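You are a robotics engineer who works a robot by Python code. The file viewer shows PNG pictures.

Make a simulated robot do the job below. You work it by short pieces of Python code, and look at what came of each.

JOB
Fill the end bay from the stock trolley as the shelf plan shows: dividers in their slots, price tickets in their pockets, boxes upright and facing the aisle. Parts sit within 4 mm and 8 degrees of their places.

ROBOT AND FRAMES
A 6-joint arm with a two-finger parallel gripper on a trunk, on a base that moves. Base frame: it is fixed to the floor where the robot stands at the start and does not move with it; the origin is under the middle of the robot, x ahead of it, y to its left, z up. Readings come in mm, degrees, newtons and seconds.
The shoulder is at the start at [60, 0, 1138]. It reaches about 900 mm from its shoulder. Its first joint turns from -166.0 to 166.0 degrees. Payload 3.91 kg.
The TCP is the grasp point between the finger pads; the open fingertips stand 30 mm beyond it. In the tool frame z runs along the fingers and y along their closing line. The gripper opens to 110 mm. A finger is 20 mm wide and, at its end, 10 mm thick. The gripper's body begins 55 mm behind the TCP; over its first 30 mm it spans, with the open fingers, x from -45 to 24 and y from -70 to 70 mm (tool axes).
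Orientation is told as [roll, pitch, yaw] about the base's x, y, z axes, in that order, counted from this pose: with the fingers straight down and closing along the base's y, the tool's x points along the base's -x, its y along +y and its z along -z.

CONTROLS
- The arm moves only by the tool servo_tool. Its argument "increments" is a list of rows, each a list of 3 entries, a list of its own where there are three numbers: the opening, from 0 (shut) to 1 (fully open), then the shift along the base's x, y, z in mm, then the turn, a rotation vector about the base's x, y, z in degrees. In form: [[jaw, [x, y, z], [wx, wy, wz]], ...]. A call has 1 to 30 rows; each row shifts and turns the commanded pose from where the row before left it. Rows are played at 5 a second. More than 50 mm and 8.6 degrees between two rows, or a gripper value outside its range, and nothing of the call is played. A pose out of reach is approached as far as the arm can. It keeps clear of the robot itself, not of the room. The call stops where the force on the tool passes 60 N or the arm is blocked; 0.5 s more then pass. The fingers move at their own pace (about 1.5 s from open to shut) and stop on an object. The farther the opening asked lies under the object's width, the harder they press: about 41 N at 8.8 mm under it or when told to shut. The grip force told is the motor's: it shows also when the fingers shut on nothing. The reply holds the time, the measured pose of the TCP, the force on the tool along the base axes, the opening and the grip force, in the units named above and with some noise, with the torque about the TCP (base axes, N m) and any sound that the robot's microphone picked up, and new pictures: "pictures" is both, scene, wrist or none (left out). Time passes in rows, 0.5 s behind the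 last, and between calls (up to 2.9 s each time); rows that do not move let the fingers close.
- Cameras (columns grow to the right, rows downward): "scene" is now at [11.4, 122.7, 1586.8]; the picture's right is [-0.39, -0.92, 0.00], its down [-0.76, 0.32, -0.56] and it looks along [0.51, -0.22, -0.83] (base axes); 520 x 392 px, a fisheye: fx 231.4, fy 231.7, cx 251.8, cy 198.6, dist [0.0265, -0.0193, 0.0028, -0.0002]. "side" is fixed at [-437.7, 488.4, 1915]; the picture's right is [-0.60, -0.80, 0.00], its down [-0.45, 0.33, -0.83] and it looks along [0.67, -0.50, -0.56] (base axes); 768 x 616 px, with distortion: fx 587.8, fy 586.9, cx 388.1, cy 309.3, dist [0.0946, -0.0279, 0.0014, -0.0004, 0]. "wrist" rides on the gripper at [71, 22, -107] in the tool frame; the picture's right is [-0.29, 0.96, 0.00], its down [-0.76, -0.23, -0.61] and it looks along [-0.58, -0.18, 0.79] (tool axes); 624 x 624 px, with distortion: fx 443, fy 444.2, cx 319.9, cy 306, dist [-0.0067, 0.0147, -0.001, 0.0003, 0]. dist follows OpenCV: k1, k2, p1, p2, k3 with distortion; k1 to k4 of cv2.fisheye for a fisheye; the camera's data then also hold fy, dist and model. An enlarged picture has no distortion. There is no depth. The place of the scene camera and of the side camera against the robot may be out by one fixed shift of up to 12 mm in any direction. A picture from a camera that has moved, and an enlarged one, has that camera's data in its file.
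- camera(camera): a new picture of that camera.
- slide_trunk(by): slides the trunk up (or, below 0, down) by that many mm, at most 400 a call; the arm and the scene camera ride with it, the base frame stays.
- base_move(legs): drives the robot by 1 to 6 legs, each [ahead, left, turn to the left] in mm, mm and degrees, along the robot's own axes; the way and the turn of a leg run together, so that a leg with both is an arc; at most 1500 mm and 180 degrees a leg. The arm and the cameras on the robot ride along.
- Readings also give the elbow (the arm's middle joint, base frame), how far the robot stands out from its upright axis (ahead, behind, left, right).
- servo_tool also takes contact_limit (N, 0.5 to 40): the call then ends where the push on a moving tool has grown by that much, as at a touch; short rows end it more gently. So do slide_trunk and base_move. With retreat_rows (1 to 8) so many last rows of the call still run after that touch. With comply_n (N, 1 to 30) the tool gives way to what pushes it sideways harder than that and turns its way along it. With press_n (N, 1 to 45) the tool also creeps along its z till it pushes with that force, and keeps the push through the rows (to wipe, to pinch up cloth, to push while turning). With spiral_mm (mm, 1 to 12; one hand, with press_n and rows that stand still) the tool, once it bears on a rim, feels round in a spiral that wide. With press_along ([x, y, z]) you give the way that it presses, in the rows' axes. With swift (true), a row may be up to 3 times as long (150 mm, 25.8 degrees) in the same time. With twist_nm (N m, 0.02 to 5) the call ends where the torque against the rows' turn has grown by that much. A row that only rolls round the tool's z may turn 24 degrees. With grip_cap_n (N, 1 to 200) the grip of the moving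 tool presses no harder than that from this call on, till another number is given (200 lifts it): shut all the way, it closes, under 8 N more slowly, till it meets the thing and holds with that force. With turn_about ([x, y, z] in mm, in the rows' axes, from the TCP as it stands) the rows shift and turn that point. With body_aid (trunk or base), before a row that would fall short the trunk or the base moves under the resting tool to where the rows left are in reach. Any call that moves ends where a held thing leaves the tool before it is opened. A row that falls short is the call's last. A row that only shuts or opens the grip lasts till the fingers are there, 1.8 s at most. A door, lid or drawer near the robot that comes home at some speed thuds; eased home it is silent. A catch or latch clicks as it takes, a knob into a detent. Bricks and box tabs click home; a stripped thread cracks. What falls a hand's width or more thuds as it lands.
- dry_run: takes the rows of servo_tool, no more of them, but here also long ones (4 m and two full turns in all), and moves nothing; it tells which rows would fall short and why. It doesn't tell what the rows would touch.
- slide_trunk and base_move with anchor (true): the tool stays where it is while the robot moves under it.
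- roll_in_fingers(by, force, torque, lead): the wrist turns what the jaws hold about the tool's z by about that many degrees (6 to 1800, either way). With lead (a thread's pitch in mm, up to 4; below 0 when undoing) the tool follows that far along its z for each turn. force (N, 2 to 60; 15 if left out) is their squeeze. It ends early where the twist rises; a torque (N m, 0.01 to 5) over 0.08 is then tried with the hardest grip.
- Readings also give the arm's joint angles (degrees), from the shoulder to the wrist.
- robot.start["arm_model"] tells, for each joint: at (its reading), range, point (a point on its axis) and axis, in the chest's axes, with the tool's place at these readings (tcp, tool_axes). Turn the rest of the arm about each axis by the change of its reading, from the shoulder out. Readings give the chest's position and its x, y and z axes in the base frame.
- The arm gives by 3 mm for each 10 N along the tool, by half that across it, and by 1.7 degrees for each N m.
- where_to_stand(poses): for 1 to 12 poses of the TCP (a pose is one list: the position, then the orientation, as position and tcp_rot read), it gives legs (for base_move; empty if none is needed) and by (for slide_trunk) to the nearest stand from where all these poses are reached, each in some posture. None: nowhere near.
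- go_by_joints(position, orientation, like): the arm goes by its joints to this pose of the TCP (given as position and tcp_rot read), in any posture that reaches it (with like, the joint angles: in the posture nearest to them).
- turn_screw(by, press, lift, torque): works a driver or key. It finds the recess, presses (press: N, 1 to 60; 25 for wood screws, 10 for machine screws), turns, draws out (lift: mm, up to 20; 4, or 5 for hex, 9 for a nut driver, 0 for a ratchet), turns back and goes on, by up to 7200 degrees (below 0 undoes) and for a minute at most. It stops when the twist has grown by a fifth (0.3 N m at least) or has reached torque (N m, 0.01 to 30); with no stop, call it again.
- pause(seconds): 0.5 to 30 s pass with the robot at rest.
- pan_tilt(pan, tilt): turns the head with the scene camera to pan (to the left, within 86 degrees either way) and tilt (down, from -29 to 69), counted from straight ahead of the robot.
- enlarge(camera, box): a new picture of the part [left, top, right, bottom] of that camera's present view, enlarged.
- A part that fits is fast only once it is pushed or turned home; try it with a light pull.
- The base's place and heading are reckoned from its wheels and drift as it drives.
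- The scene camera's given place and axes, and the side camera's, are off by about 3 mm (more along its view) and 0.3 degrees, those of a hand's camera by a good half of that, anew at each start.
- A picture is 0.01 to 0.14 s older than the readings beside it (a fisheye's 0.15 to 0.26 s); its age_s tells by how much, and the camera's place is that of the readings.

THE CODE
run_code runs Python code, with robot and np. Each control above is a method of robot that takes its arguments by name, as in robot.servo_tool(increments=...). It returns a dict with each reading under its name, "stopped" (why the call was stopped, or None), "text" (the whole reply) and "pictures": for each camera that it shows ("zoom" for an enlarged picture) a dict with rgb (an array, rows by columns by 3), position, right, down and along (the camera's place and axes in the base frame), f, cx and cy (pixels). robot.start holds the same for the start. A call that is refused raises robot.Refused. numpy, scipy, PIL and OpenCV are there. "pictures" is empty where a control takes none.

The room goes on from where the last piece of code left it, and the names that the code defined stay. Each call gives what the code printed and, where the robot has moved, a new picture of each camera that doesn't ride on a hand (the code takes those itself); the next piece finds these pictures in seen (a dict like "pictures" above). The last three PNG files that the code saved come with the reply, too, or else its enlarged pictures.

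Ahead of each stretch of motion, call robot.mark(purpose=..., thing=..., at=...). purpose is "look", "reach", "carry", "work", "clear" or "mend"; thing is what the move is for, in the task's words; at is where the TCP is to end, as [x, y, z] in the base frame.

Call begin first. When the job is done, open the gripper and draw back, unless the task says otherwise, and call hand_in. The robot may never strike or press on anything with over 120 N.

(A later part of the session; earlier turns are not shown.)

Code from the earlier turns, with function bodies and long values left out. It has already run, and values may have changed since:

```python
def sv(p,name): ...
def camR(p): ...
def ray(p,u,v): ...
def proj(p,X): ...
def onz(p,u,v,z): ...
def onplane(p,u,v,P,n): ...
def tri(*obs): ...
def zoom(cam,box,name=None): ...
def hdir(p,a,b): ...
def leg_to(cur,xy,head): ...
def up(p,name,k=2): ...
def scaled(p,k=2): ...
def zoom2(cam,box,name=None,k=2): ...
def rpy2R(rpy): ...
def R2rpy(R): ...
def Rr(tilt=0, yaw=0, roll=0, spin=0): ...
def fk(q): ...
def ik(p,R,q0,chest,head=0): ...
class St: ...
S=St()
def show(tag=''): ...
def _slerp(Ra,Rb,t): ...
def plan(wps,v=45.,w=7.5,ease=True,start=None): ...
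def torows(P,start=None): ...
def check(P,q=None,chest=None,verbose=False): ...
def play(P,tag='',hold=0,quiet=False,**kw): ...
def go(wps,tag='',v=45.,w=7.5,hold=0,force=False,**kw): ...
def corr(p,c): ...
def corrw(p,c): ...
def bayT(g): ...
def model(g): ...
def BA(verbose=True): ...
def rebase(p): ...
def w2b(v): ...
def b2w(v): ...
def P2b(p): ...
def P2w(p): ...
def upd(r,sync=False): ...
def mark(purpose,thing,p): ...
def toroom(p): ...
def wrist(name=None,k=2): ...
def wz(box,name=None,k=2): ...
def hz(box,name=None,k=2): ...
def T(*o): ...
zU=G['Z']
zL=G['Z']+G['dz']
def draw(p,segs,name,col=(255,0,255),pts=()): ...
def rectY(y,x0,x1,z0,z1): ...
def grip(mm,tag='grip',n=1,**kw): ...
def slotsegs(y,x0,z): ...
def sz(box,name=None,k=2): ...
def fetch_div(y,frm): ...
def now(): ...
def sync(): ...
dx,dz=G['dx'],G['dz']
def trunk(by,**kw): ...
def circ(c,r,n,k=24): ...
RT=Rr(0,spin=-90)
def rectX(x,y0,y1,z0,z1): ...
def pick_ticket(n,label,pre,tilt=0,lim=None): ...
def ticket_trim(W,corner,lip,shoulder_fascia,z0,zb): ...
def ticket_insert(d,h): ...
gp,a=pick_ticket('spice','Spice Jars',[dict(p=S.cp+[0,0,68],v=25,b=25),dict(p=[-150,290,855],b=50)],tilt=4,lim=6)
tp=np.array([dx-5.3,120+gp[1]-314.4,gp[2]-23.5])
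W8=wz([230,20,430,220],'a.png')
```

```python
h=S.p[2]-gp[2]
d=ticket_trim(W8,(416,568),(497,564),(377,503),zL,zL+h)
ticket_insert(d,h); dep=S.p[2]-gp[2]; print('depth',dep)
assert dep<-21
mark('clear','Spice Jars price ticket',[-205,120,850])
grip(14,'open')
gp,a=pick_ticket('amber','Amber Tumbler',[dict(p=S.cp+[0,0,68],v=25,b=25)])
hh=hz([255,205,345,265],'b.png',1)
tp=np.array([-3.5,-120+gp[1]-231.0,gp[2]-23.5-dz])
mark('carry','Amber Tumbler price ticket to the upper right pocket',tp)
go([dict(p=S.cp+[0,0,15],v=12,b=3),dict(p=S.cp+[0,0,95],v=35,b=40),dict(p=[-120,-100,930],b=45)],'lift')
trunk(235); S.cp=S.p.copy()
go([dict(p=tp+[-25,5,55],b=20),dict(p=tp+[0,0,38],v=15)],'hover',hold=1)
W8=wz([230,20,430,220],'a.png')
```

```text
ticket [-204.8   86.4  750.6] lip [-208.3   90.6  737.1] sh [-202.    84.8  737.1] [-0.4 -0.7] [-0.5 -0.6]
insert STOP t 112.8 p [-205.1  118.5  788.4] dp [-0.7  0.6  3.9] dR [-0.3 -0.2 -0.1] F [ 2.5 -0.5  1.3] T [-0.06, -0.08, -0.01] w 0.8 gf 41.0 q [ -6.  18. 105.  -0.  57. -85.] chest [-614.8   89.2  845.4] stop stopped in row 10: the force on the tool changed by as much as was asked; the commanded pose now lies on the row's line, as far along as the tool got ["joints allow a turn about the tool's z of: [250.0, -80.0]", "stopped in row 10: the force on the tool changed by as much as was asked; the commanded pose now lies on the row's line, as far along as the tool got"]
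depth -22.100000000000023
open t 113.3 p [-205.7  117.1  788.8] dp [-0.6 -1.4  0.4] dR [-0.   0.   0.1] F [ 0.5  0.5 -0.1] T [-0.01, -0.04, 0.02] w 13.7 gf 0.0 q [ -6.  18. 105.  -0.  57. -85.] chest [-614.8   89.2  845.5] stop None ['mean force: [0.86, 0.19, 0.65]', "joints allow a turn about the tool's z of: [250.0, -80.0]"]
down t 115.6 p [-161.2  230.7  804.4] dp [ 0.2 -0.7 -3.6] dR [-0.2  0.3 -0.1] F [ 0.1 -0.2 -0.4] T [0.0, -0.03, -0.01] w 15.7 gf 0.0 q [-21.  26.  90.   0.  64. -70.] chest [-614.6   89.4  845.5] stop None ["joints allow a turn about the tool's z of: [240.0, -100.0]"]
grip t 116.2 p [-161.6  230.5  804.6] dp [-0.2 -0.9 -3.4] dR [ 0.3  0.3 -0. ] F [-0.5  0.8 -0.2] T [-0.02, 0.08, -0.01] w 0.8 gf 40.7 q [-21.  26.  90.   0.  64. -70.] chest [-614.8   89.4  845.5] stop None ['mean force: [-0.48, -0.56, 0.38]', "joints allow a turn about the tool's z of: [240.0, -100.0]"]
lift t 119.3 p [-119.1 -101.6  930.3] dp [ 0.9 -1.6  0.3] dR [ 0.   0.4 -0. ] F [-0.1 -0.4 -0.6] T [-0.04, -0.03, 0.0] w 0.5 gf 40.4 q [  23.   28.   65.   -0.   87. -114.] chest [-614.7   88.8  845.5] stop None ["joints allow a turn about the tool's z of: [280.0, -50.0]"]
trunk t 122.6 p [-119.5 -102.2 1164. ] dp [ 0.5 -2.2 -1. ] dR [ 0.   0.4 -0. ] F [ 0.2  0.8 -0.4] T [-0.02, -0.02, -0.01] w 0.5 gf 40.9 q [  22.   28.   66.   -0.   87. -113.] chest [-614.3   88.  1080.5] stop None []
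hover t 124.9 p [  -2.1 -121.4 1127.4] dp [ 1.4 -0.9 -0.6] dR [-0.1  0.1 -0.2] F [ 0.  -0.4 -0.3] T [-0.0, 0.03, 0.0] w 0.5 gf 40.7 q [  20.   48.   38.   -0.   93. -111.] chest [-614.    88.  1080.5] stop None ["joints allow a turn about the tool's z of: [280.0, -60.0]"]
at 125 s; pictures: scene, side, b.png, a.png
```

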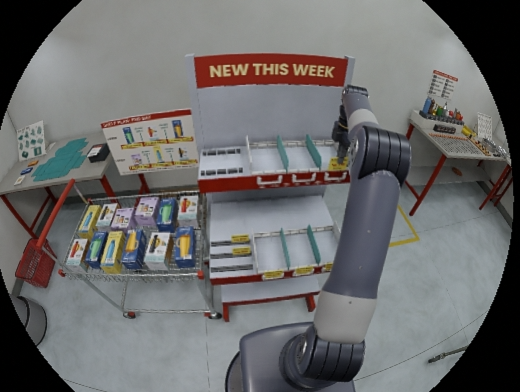

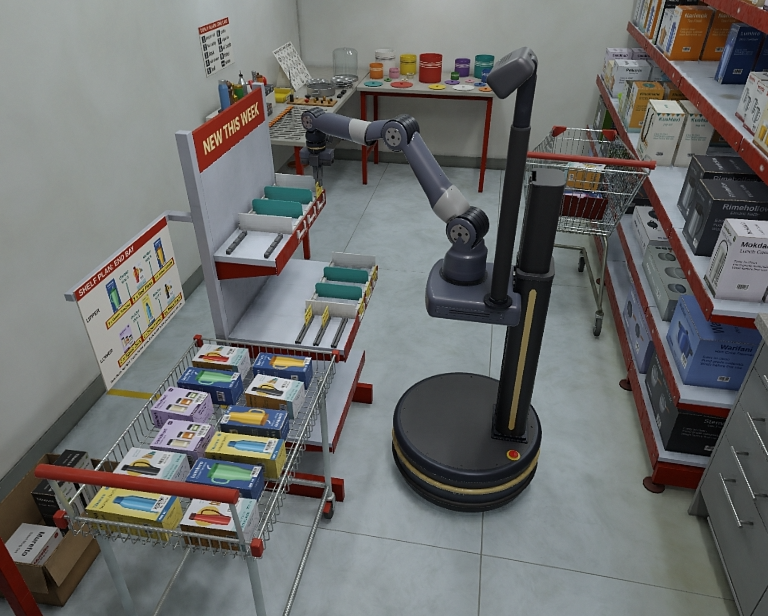

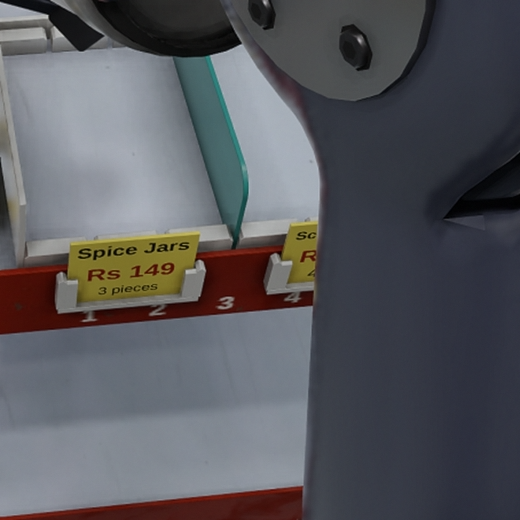

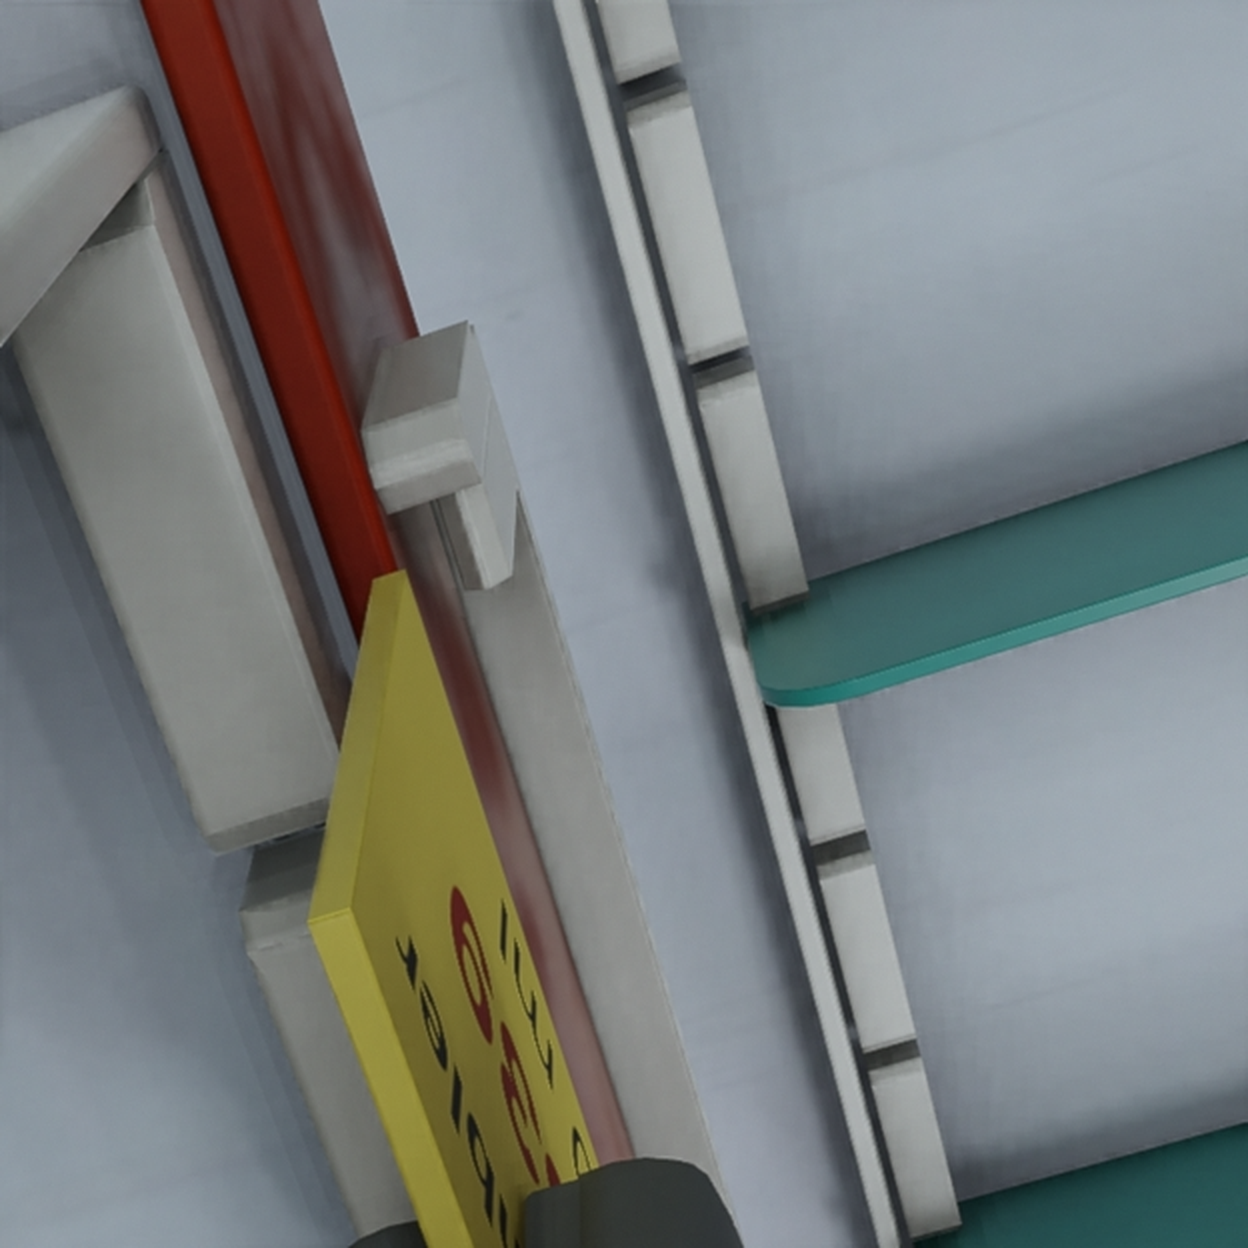

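```python
h=S.p[2]-gp[2]+dz-2
d=ticket_trim(W8,(405,569),(511,578),(388,516),zU,zU+h)
ticket_insert(d*[0.8,0.6],h); dep=S.p[2]-gp[2]+dz-2; print('depth',dep)
W9=wz([230,20,430,220],'b.png',1)
assert dep<-20.5
mark('clear','Amber Tumbler price ticket',[-60,-120,1140])
grip(14,'open')
gp,a=pick_ticket('green','Green Tumbler',[dict(p=S.cp+[0,0,40],v=25,b=15),dict(p=[-130,-60,1130],b=60),dict(p=[-130,200,930],b=60)])
tp=np.array([-4.3,120+gp[1]-231.0,gp[2]-23.5-dz+2])
mark('carry','Green Tumbler price ticket to the upper left pocket',tp)
go([dict(p=S.cp+[0,0,15],v=12,b=3),dict(p=S.cp+[-10,0,95],v=35,b=40),dict(p=[-110,150,1130],b=50),dict(p=tp+[-25,10,55],b=20),dict(p=tp+[0,0,37],v=15)],'hover',hold=1)
W8=wz([230,20,430,220],'a.png')
```

```text
ticket [  -3.9 -154.8 1058.9] lip [  -8.6 -149.4 1046. ] sh [  -2.3 -155.3 1046. ] [-1.7  0.4] [-1.6  0.5]
insert STOP t 126.6 p [  -6.3 -120.9 1117.8] dp [-2.  -0.7 28.7] dR [-0.1  0.1 -0.2] F [ 0.1 -1.  -0.5] T [-0.01, -0.04, 0.0] w 0.5 gf 41.0 q [  20.   48.   41.   -0.   91. -111.] chest [-613.9   87.9 1080.4] stop stopped in row 6: the force on the tool changed by as much as was asked; the commanded pose now lies on the row's line, as far along as the tool got ["joints allow a turn about the tool's z of: [280.0, -60.0]", "stopped in row 6: the force on the tool changed by as much as was asked; the commanded pose now lies on the row's line, as far along as the tool got"]
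depth 2.319943636438552
Traceback (most recent call last):
  File "code48", line 5, in <module>
    assert dep<-20.5
           ^^^^^^^^^
AssertionError
at 127 s; pictures: scene, side, b.png
```

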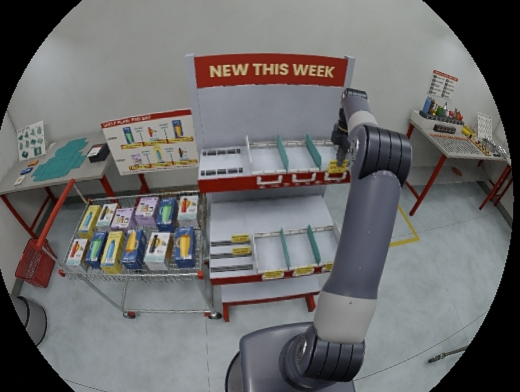

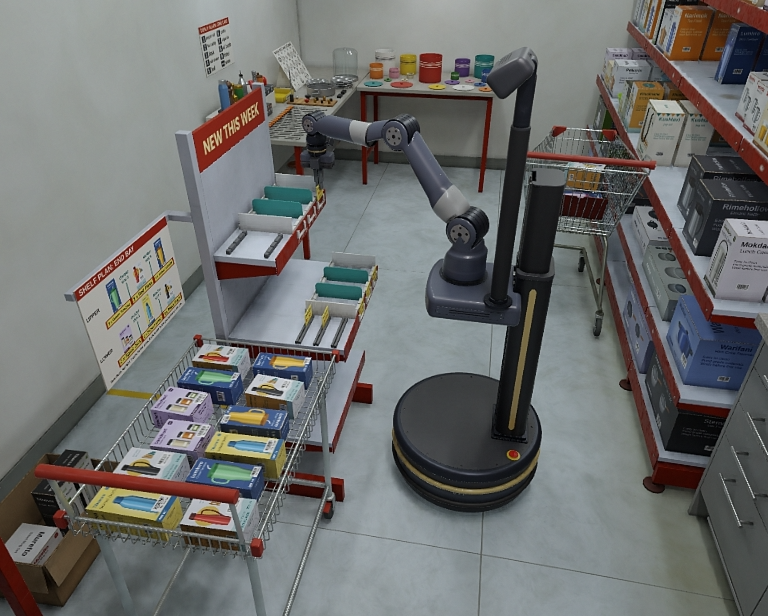

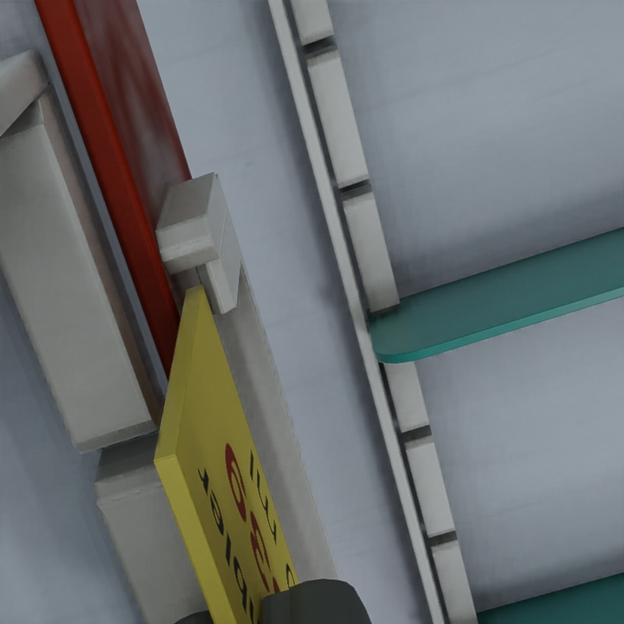

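```python
W8=wz([230,20,430,220],'a.png'); h=S.p[2]-gp[2]+dz-2
d=ticket_trim(W8,(405,569),(475,615),(339,551),zU,zU+h)
hh=hz([310,145,365,195],'b.png')
```

```text
ticket [  -7.  -153.  1049.3] lip [  -9.8 -148.5 1046. ] sh [  -3.1 -154.5 1046. ] [ 0.3 -0.4] [ 0.7 -0.4]
at 127 s; pictures: a.png, b.png
```

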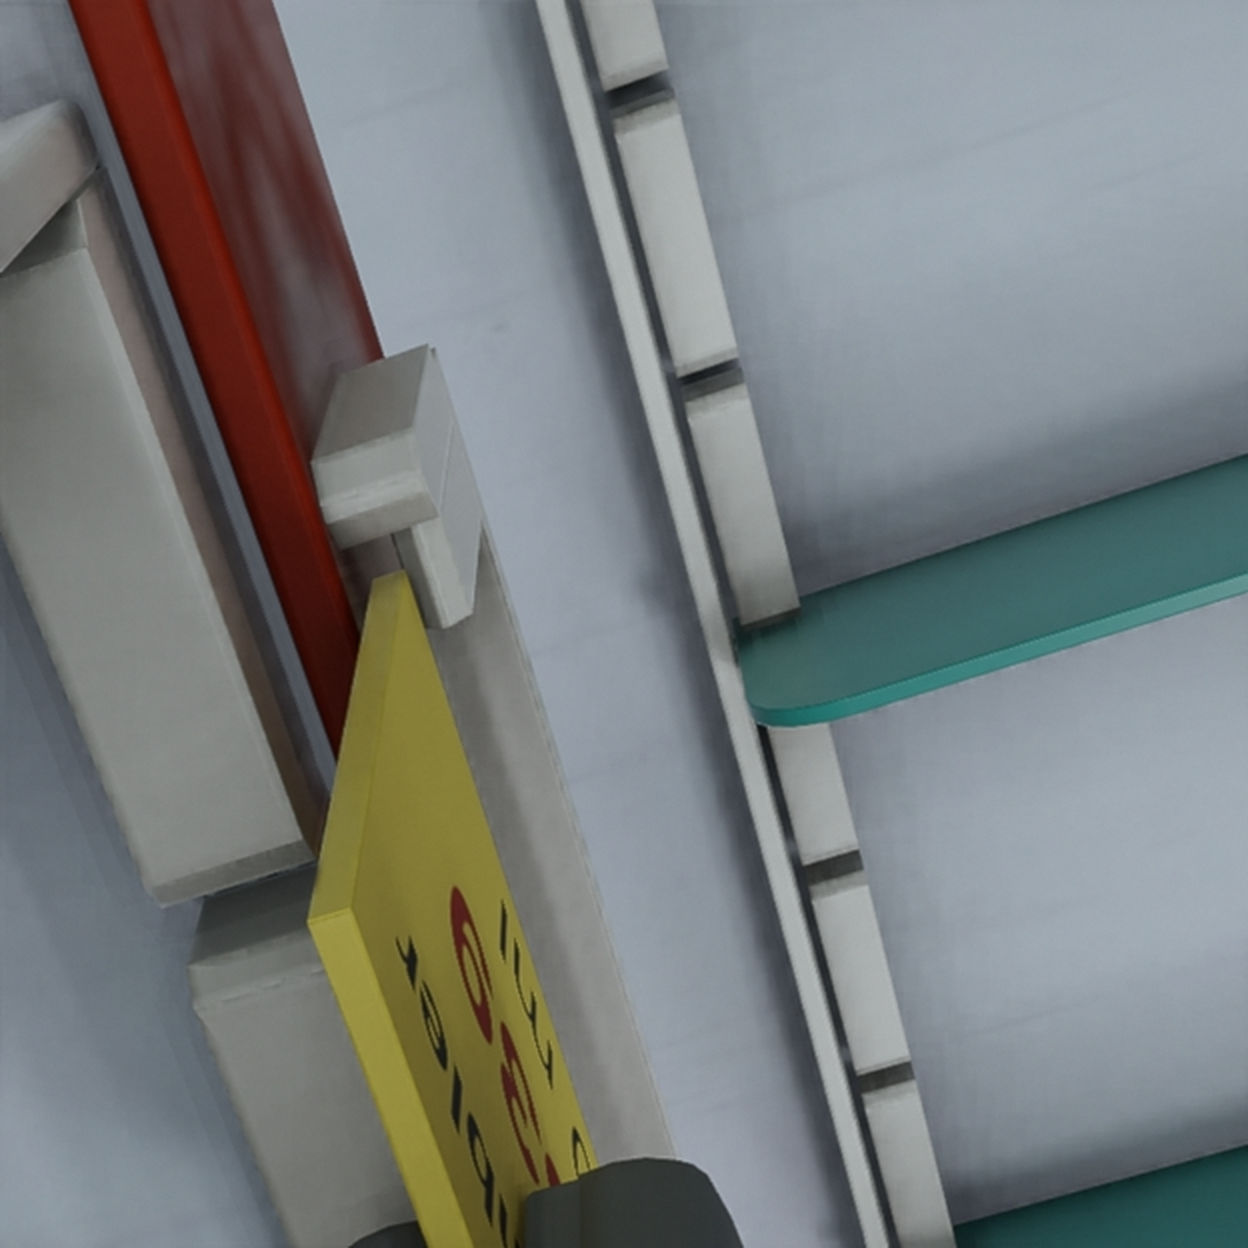

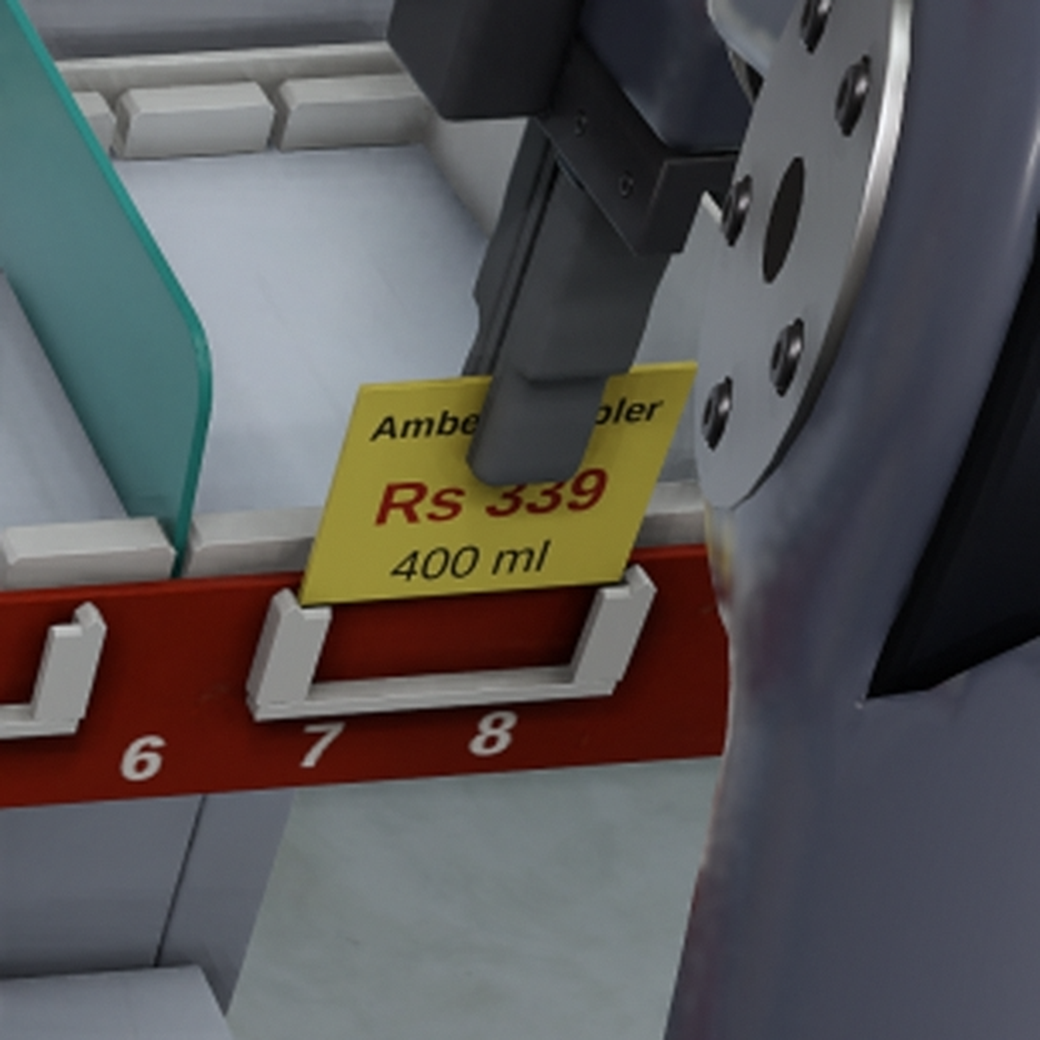

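```python
S.cp=np.array([-5.0,-120.4,1117.6]); c=S.cp.copy()
go([dict(p=c+[0.7,-0.4,-1],v=3,b=0),dict(p=c+[0.7,-0.4,-10],v=4,b=0),dict(p=c+[0.7,-0.4,-29],v=5)],'insert',contact_limit=8)
dep=S.p[2]-gp[2]+dz-2; print('depth',dep)
W9=wz([230,20,430,220],'b.png',1)
assert dep<-20.5
mark('clear','Amber Tumbler price ticket',[-60,-120,1140])
grip(14,'open')
gp,a=pick_ticket('green','Green Tumbler',[dict(p=S.cp+[0,0,40],v=25,b=15),dict(p=[-130,-60,1130],b=60),dict(p=[-130,200,930],b=60)])
tp=np.array([-4.3,120+gp[1]-231.0,gp[2]-23.5-dz+2])
mark('carry','Green Tumbler price ticket to the upper left pocket',tp)
go([dict(p=S.cp+[0,0,15],v=12,b=3),dict(p=S.cp+[-10,0,95],v=35,b=40),dict(p=[-110,150,1130],b=50),dict(p=tp+[-25,10,55],b=20),dict(p=tp+[0,0,37],v=15)],'hover',hold=1)
W8=wz([230,20,430,220],'a.png')
```

```text
insert STOP t 129.0 p [  -4.1 -120.5 1094.7] dp [0.2 0.3 6.1] dR [0. 0. 0.] F [ 0.3 -0.4  0.1] T [0.01, -0.03, -0.03] w 0.5 gf 41.0 q [  20.   49.   44.   -0.   88. -111.] chest [-614.    88.  1080.4] stop stopped in row 8: the force on the tool changed by as much as was asked; the commanded pose now lies on the row's line, as far along as the tool got ["joints allow a turn about the tool's z of: [280.0, -60.0]", "stopped in row 8: the force on the tool changed by as much as was asked; the commanded pose now lies on the row's line, as far along as the tool got"]
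depth -20.780056363561357
open t 129.6 p [  -4.4 -120.5 1094.7] dp [-0.3 -0.   0. ] dR [0. 0. 0.] F [-1.6  0.1  1.5] T [-0.0, 0.01, -0.03] w 13.5 gf 0.1 q [  20.   49.   44.   -0.   88. -111.] chest [-614.2   87.9 1080.5] stop None ['mean force: [-0.5, -0.44, 1.1]', "joints allow a turn about the tool's z of: [280.0, -60.0]"]
down t 134.1 p [-101.3  232.   806.7] dp [ 0.4  0.5 -1.3] dR [-0.   0.4  0.4] F [ 0.5 -0.8  0.4] T [0.01, -0.02, -0.01] w 15.5 gf 0.0 q [-18.  59.  84.   0.  38. -73.] chest [-614.8   90.4 1079.4] stop None ["joints allow a turn about the tool's z of: [240.0, -100.0]"]
grip t 134.9 p [-101.8  231.5  806. ] dp [-0.1 -0.  -2. ] dR [-0.1 -0.   0.1] F [-1.2  1.1 -0.9] T [0.01, 0.1, -0.04] w 0.7 gf 41.0 q [-18.  58.  84.   0.  38. -73.] chest [-615.    90.4 1079.4] stop None ['mean force: [-0.53, -0.57, 0.19]', "joints allow a turn about the tool's z of: [240.0, -100.0]"]
hover t 138.1 p [  -5.   119.1 1128.6] dp [-0.7 -1.3 -1.8] dR [-0.1 -0.   0.2] F [-0.4 -0.4 -0.5] T [0.04, 0.05, 0.03] w 0.7 gf 41.0 q [ -4.  41.  51.   0.  88. -87.] chest [-614.8   90.  1079.5] stop None ["joints allow a turn about the tool's z of: [260.0, -80.0]"]
at 138 s; pictures: scene, side, b.png, a.png
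```

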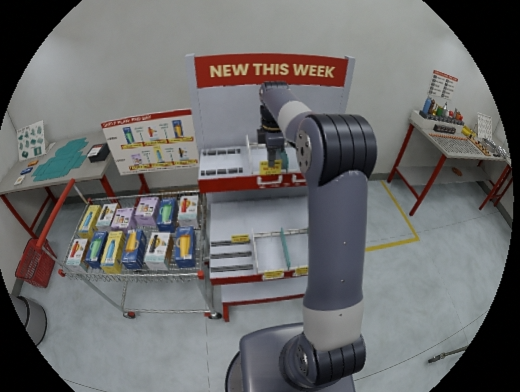

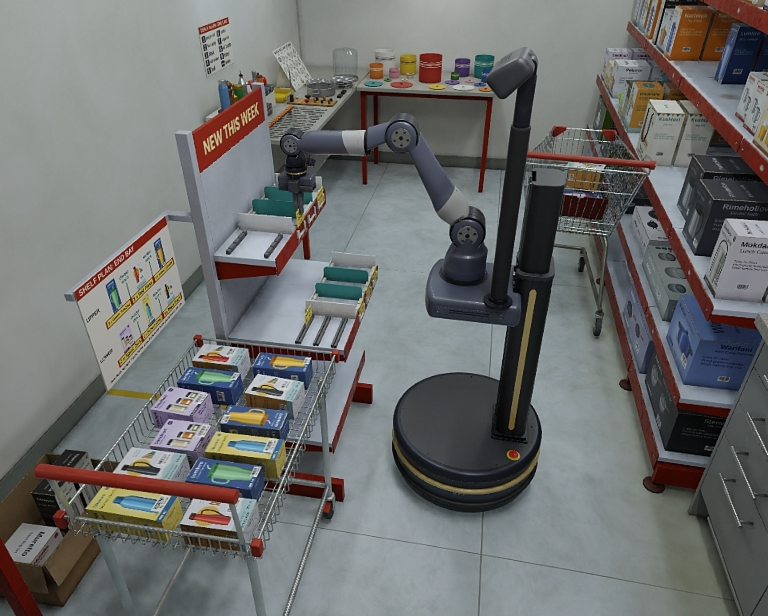

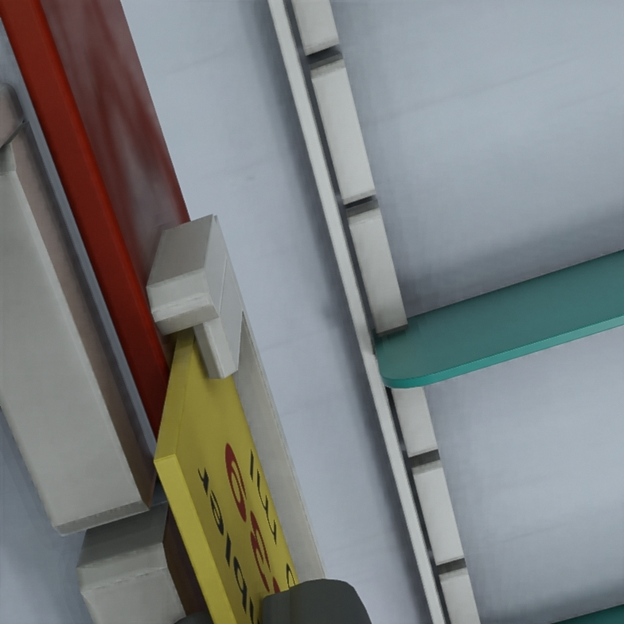

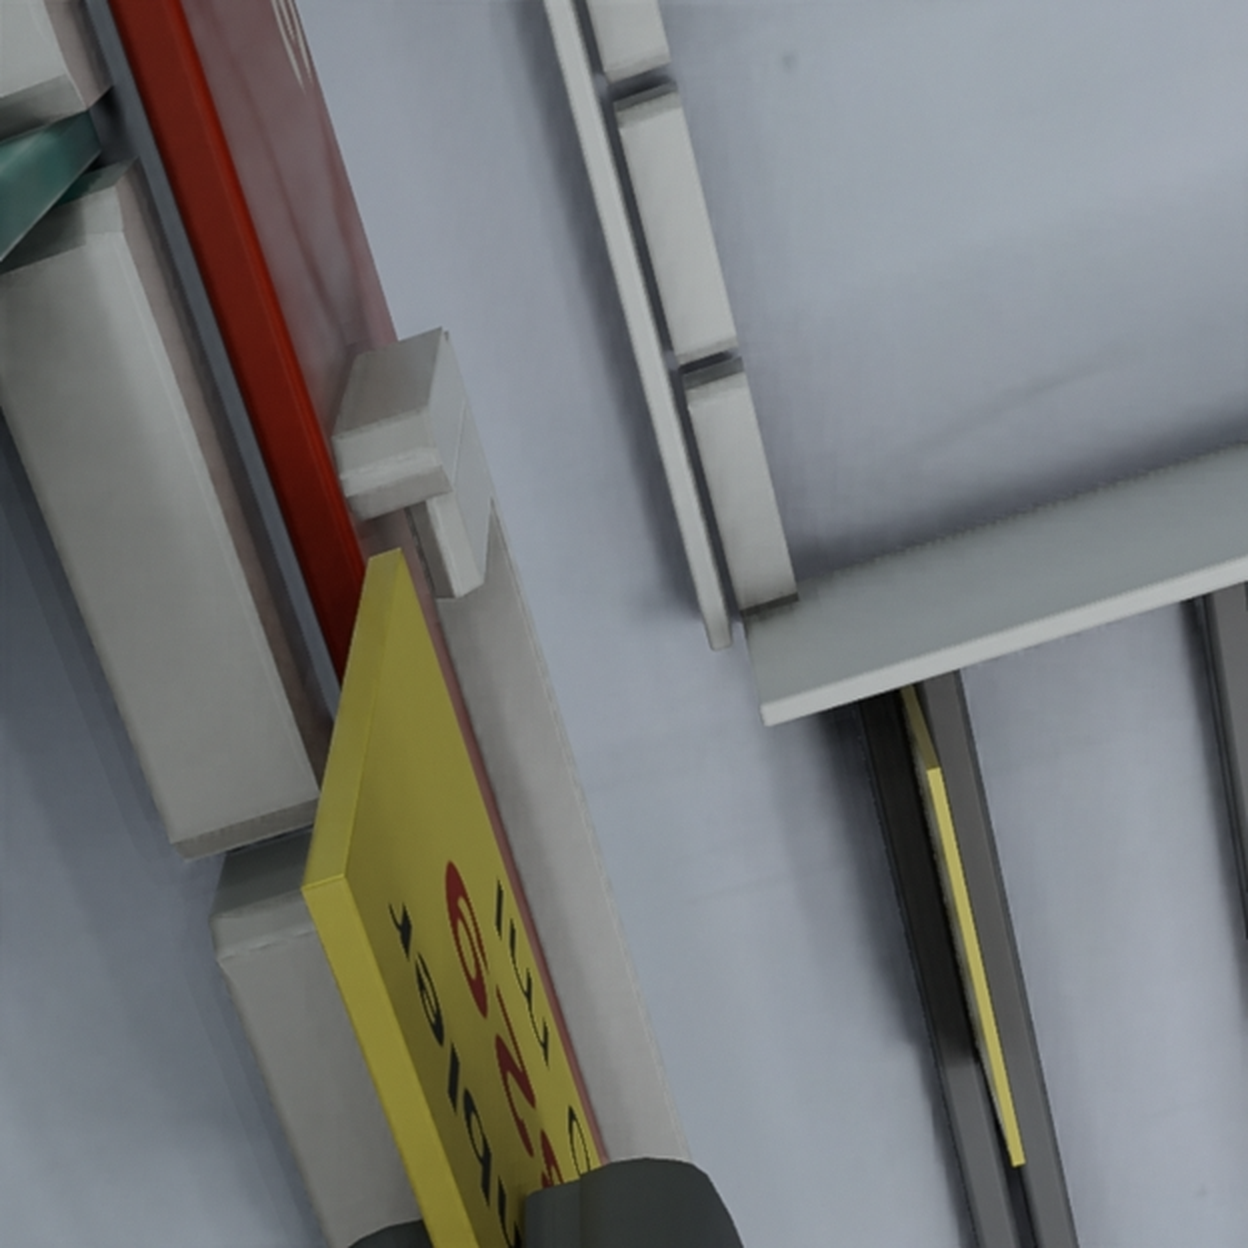

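```python
h=S.p[2]-gp[2]+dz-2
d=ticket_trim(W8,(401,548),(484,586),(359,522),zU,zU+h)
dd=np.where(d*(S.p-S.cp)[:2]<0,np.sign(d)*np.maximum(np.abs(d)-np.abs((S.p-S.cp)[:2])*0.7,np.abs(d)*.3),d); print(dd)
c=S.cp.copy(); d3=np.r_[dd,0]
go([dict(p=c+d3+[0,0,-2],v=4,b=0),dict(p=c+d3+[0.2,0,-h-7],v=4,b=0),dict(p=c+d3+[0.4,0,-h-27],v=5)],'insert',contact_limit=8)
dep=S.p[2]-gp[2]+dz-2; print('depth',dep)
W9=wz([230,20,430,220],'b.png',1)
assert dep<-20
mark('clear','Green Tumbler price ticket',[-60,120,1140])
grip(14,'open')
gp,a=pick_ticket('red','Red Flask',[dict(p=S.cp+[0,0,40],v=25,b=15),dict(p=[-140,150,1130],b=60),dict(p=[-140,225,880],b=50)],tilt=4,lim=6)
tp=np.array([-4.3,0+gp[1]-231.0,gp[2]-23.5-dz+2])
mark('carry','Red Flask price ticket to the upper middle pocket',tp)
go([dict(p=S.cp-a*15,v=12,b=3),dict(p=S.cp-a*36+[-6,0,0],v=20,b=14),dict(p=[-125,225,900],R=RT,b=40),dict(p=[-115,60,1130],b=50),dict(p=tp+[-25,10,55],b=20),dict(p=tp+[0,0,37],v=15)],'hover',hold=1)
W8=wz([230,20,430,220],'a.png')
```

```text
ticket [  -4.4   84.1 1058.7] lip [  -7.3   90.5 1046. ] sh [  -0.9   84.6 1046. ] [0.3 1.5] [0.4 1.5]
[0.1 0.5]
insert STOP t 139.7 p [  -4.5  120.3 1118.7] dp [-0.7 -0.7 27. ] dR [-0.2 -0.1  0.1] F [ 0.9 -1.6  0.2] T [-0.13, -0.01, -0.04] w 0.7 gf 40.8 q [ -4.  41.  52.  -0.  86. -87.] chest [-614.8   89.9 1079.4] stop stopped in row 6: the force on the tool changed by as much as was asked; the commanded pose now lies on the row's line, as far along as the tool got ["joints allow a turn about the tool's z of: [260.0, -80.0]", "stopped in row 6: the force on the tool changed by as much as was asked; the commanded pose now lies on the row's line, as far along as the tool got"]
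depth 1.8199436364386656
Traceback (most recent call last):
  File "code51", line 8, in <module>
    assert dep<-20
           ^^^^^^^
AssertionError
at 140 s; pictures: scene, side, b.png
```

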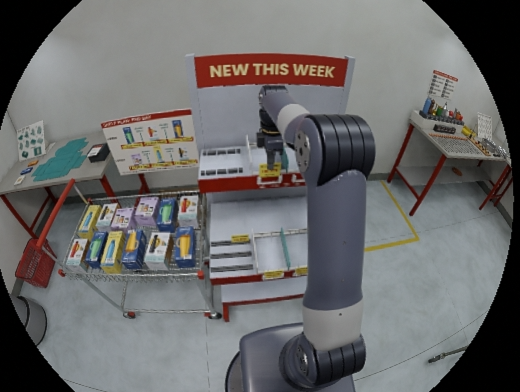

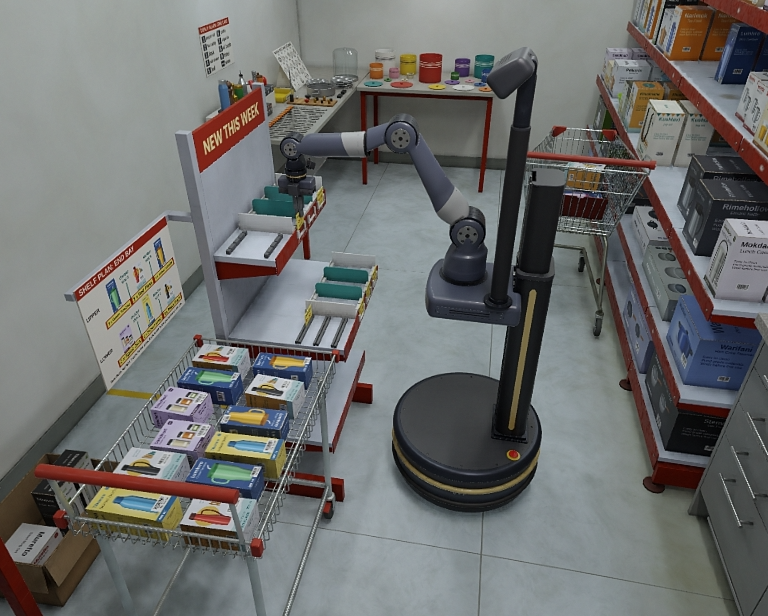

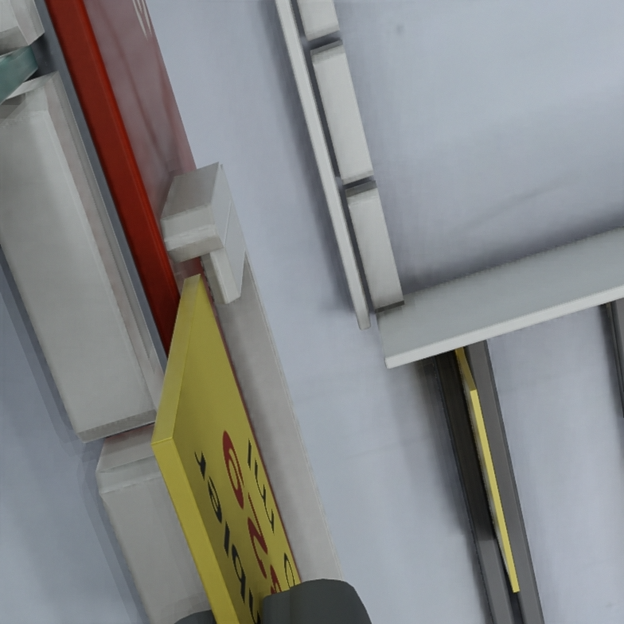

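```python
W8=wz([230,20,430,220]); h=S.p[2]-gp[2]+dz-2
d=ticket_trim(W8,(401,548),(479,595),(349,527),zU,zU+h)
S.cp=np.array([-4.0,121.0,1118.5]); c=S.cp.copy()
go([dict(p=c+[0.3,-0.8,-1],v=3,b=0),dict(p=c+[0.3,-0.8,-10],v=4,b=0),dict(p=c+[0.3,-0.8,-29],v=5)],'insert',contact_limit=8)
dep=S.p[2]-gp[2]+dz-2; print('depth',dep)
W9=wz([230,20,430,220],'b.png',1)
assert dep<-20
mark('clear','Green Tumbler price ticket',[-60,120,1140])
grip(14,'open')
gp,a=pick_ticket('red','Red Flask',[dict(p=S.cp+[0,0,40],v=25,b=15),dict(p=[-140,150,1130],b=60),dict(p=[-140,225,880],b=50)],tilt=4,lim=6)
tp=np.array([-4.0,0+gp[1]-231.0,gp[2]-23.5-dz+2])
mark('carry','Red Flask price ticket to the upper middle pocket',tp)
go([dict(p=S.cp-a*15,v=12,b=3),dict(p=S.cp-a*36+[-6,0,0],v=20,b=14),dict(p=[-125,225,900],R=RT,b=40),dict(p=[-115,60,1130],b=50),dict(p=tp+[-25,10,55],b=20),dict(p=tp+[0,0,37],v=15)],'hover',hold=1)
W8=wz([230,20,430,220],'a.png')
```

```text
ticket [  -5.    86.9 1048.8] lip [  -8.3   91.4 1046. ] sh [  -2.    85.5 1046. ] [-0.3 -0.4] [-0.2 -0.4]
insert STOP t 142.0 p [  -4.   120.2 1094.6] dp [-0.3  0.   5.1] dR [0.3 0.1 0.1] F [0.6 0.3 0.7] T [0.0, 0.0, -0.05] w 0.7 gf 41.4 q [ -4.  42.  55.   0.  83. -87.] chest [-614.8   90.1 1079.4] stop stopped in row 8: the force on the tool changed by as much as was asked; the commanded pose now lies on the row's line, as far along as the tool got ["joints allow a turn about the tool's z of: [260.0, -80.0]", "stopped in row 8: the force on the tool changed by as much as was asked; the commanded pose now lies on the row's line, as far along as the tool got"]
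depth -22.28005636356147
open t 142.6 p [  -4.2  119.9 1094.3] dp [-0.2 -0.4 -0.3] dR [-0.1  0.1  0. ] F [-0.5  0.6  0.6] T [0.01, 0.01, -0.01] w 13.6 gf 0.1 q [ -4.  42.  55.   0.  83. -87.] chest [-614.9   90.  1079.5] stop None ['mean force: [-0.12, -0.39, 0.86]', "joints allow a turn about the tool's z of: [260.0, -80.0]"]
pre t 146.0 p [-64.3 230.  837.4] dp [ 2.8 -1.6 -0.4] dR [-0.   0.1  0.3] F [-0.9  1.   0. ] T [0.01, 0.01, 0.0] w 16.1 gf 0.0 q [-18.  56.  80.  -2.  40. -72.] chest [-614.8   90.4 1079.4] stop None ["joints allow a turn about the tool's z of: [240.0, -100.0]"]
down t 148.4 p [-46.8 231.4 807. ] dp [ 0.1 -0.2 -0.8] dR [-0.   0.1  0.2] F [0.7 0.1 0.7] T [0.01, 0.01, 0.0] w 16.1 gf 0.1 q [-17.  62.  75.  -2.  39. -73.] chest [-614.7   90.4 1079.4] stop None ["joints allow a turn about the tool's z of: [240.0, -100.0]"]
grip t 149.4 p [-46.4 231.5 807.3] dp [ 0.6 -0.1 -0.5] dR [-0.1 -0.1  0.1] F [ 2.8  0.7 -0.3] T [0.02, -0.18, 0.02] w 0.5 gf 41.2 q [-17.  62.  75.  -2.  39. -73.] chest [-614.5   90.4 1079.4] stop None ['mean force: [0.63, 1.13, 0.22]', "joints allow a turn about the tool's z of: [240.0, -100.0]"]
hover t 153.5 p [  -5.8   -1.8 1131.9] dp [-1.8 -2.4  0.2] dR [ 0.4 -0.  -0. ] F [ 0.1  0.  -0.7] T [-0.01, 0.01, 0.02] w 0.5 gf 41.2 q [  8.  42.  49.   0.  89. -99.] chest [-614.8   89.7 1079.5] stop None ["joints allow a turn about the tool's z of: [270.0, -70.0]"]
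at 154 s; pictures: scene, side, b.png, a.png
```

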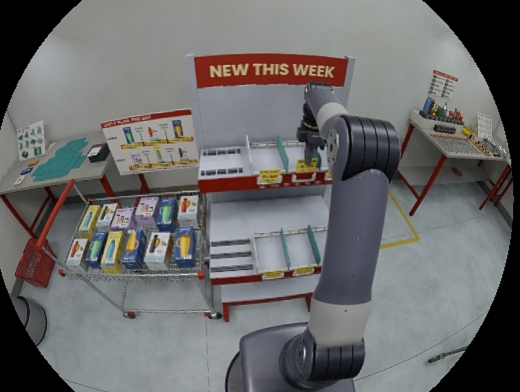

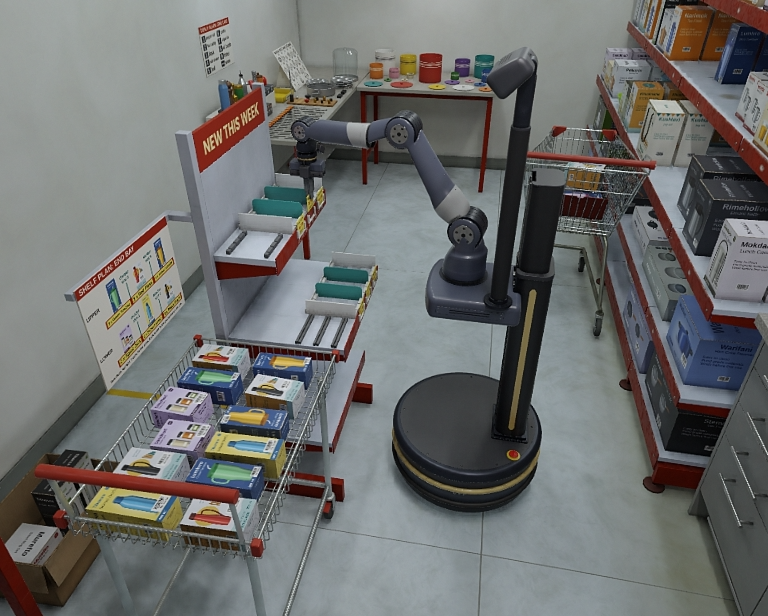

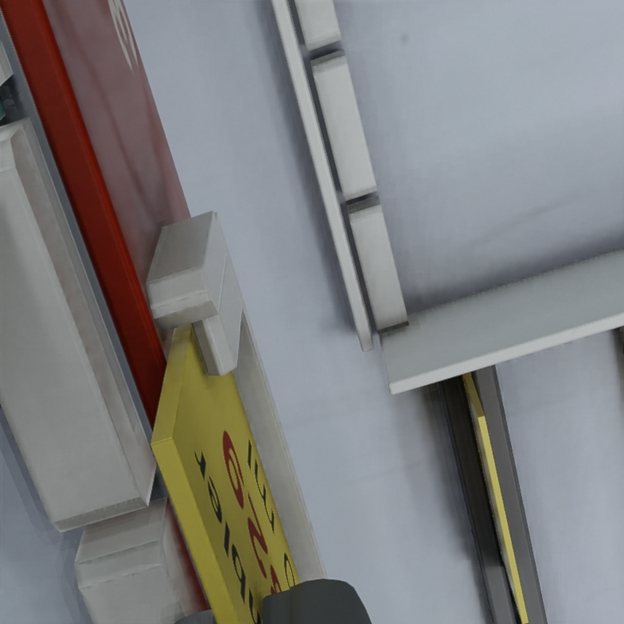

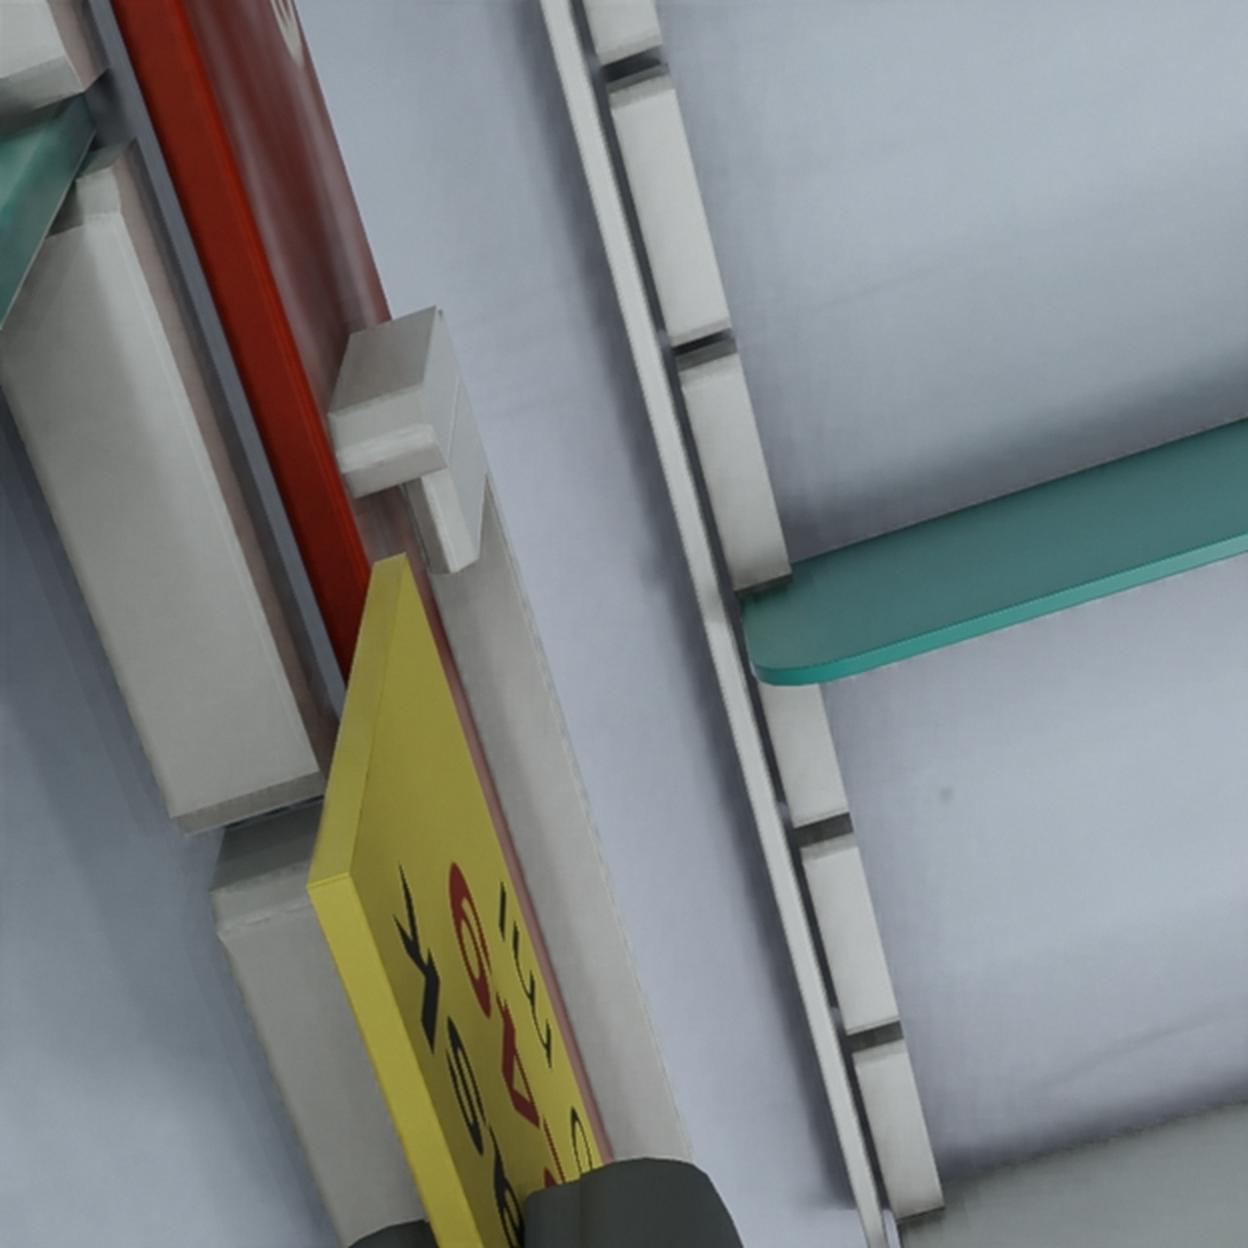

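```python
h=S.p[2]-gp[2]+dz-2
d=ticket_trim(W8,(404,553),(477,562),(355,499),zU,zU+h)
c=S.cp.copy()
go([dict(p=c+[-0.2,-0.8,-(h-4.5)],v=4)],'mouth',contact_limit=8)
W8=wz([230,20,430,220],'a.png')
```

```text
ticket [  -6.6  -33.7 1060.7] lip [  -9.2  -28.6 1046. ] sh [  -2.9  -34.5 1046. ] [0.5 0.2] [0.5 0.2]
mouth t 154.5 p [  -4.2   -2.4 1121.8] dp [-0.  -2.1 -0.7] dR [ 0.4 -0.  -0. ] F [0.2 0.5 0.1] T [0.01, -0.01, -0.01] w 0.5 gf 41.5 q [  8.  42.  50.   0.  88. -99.] chest [-614.8   89.7 1079.5] stop None ["joints allow a turn about the tool's z of: [270.0, -70.0]"]
at 154 s; pictures: scene, side, a.png
```

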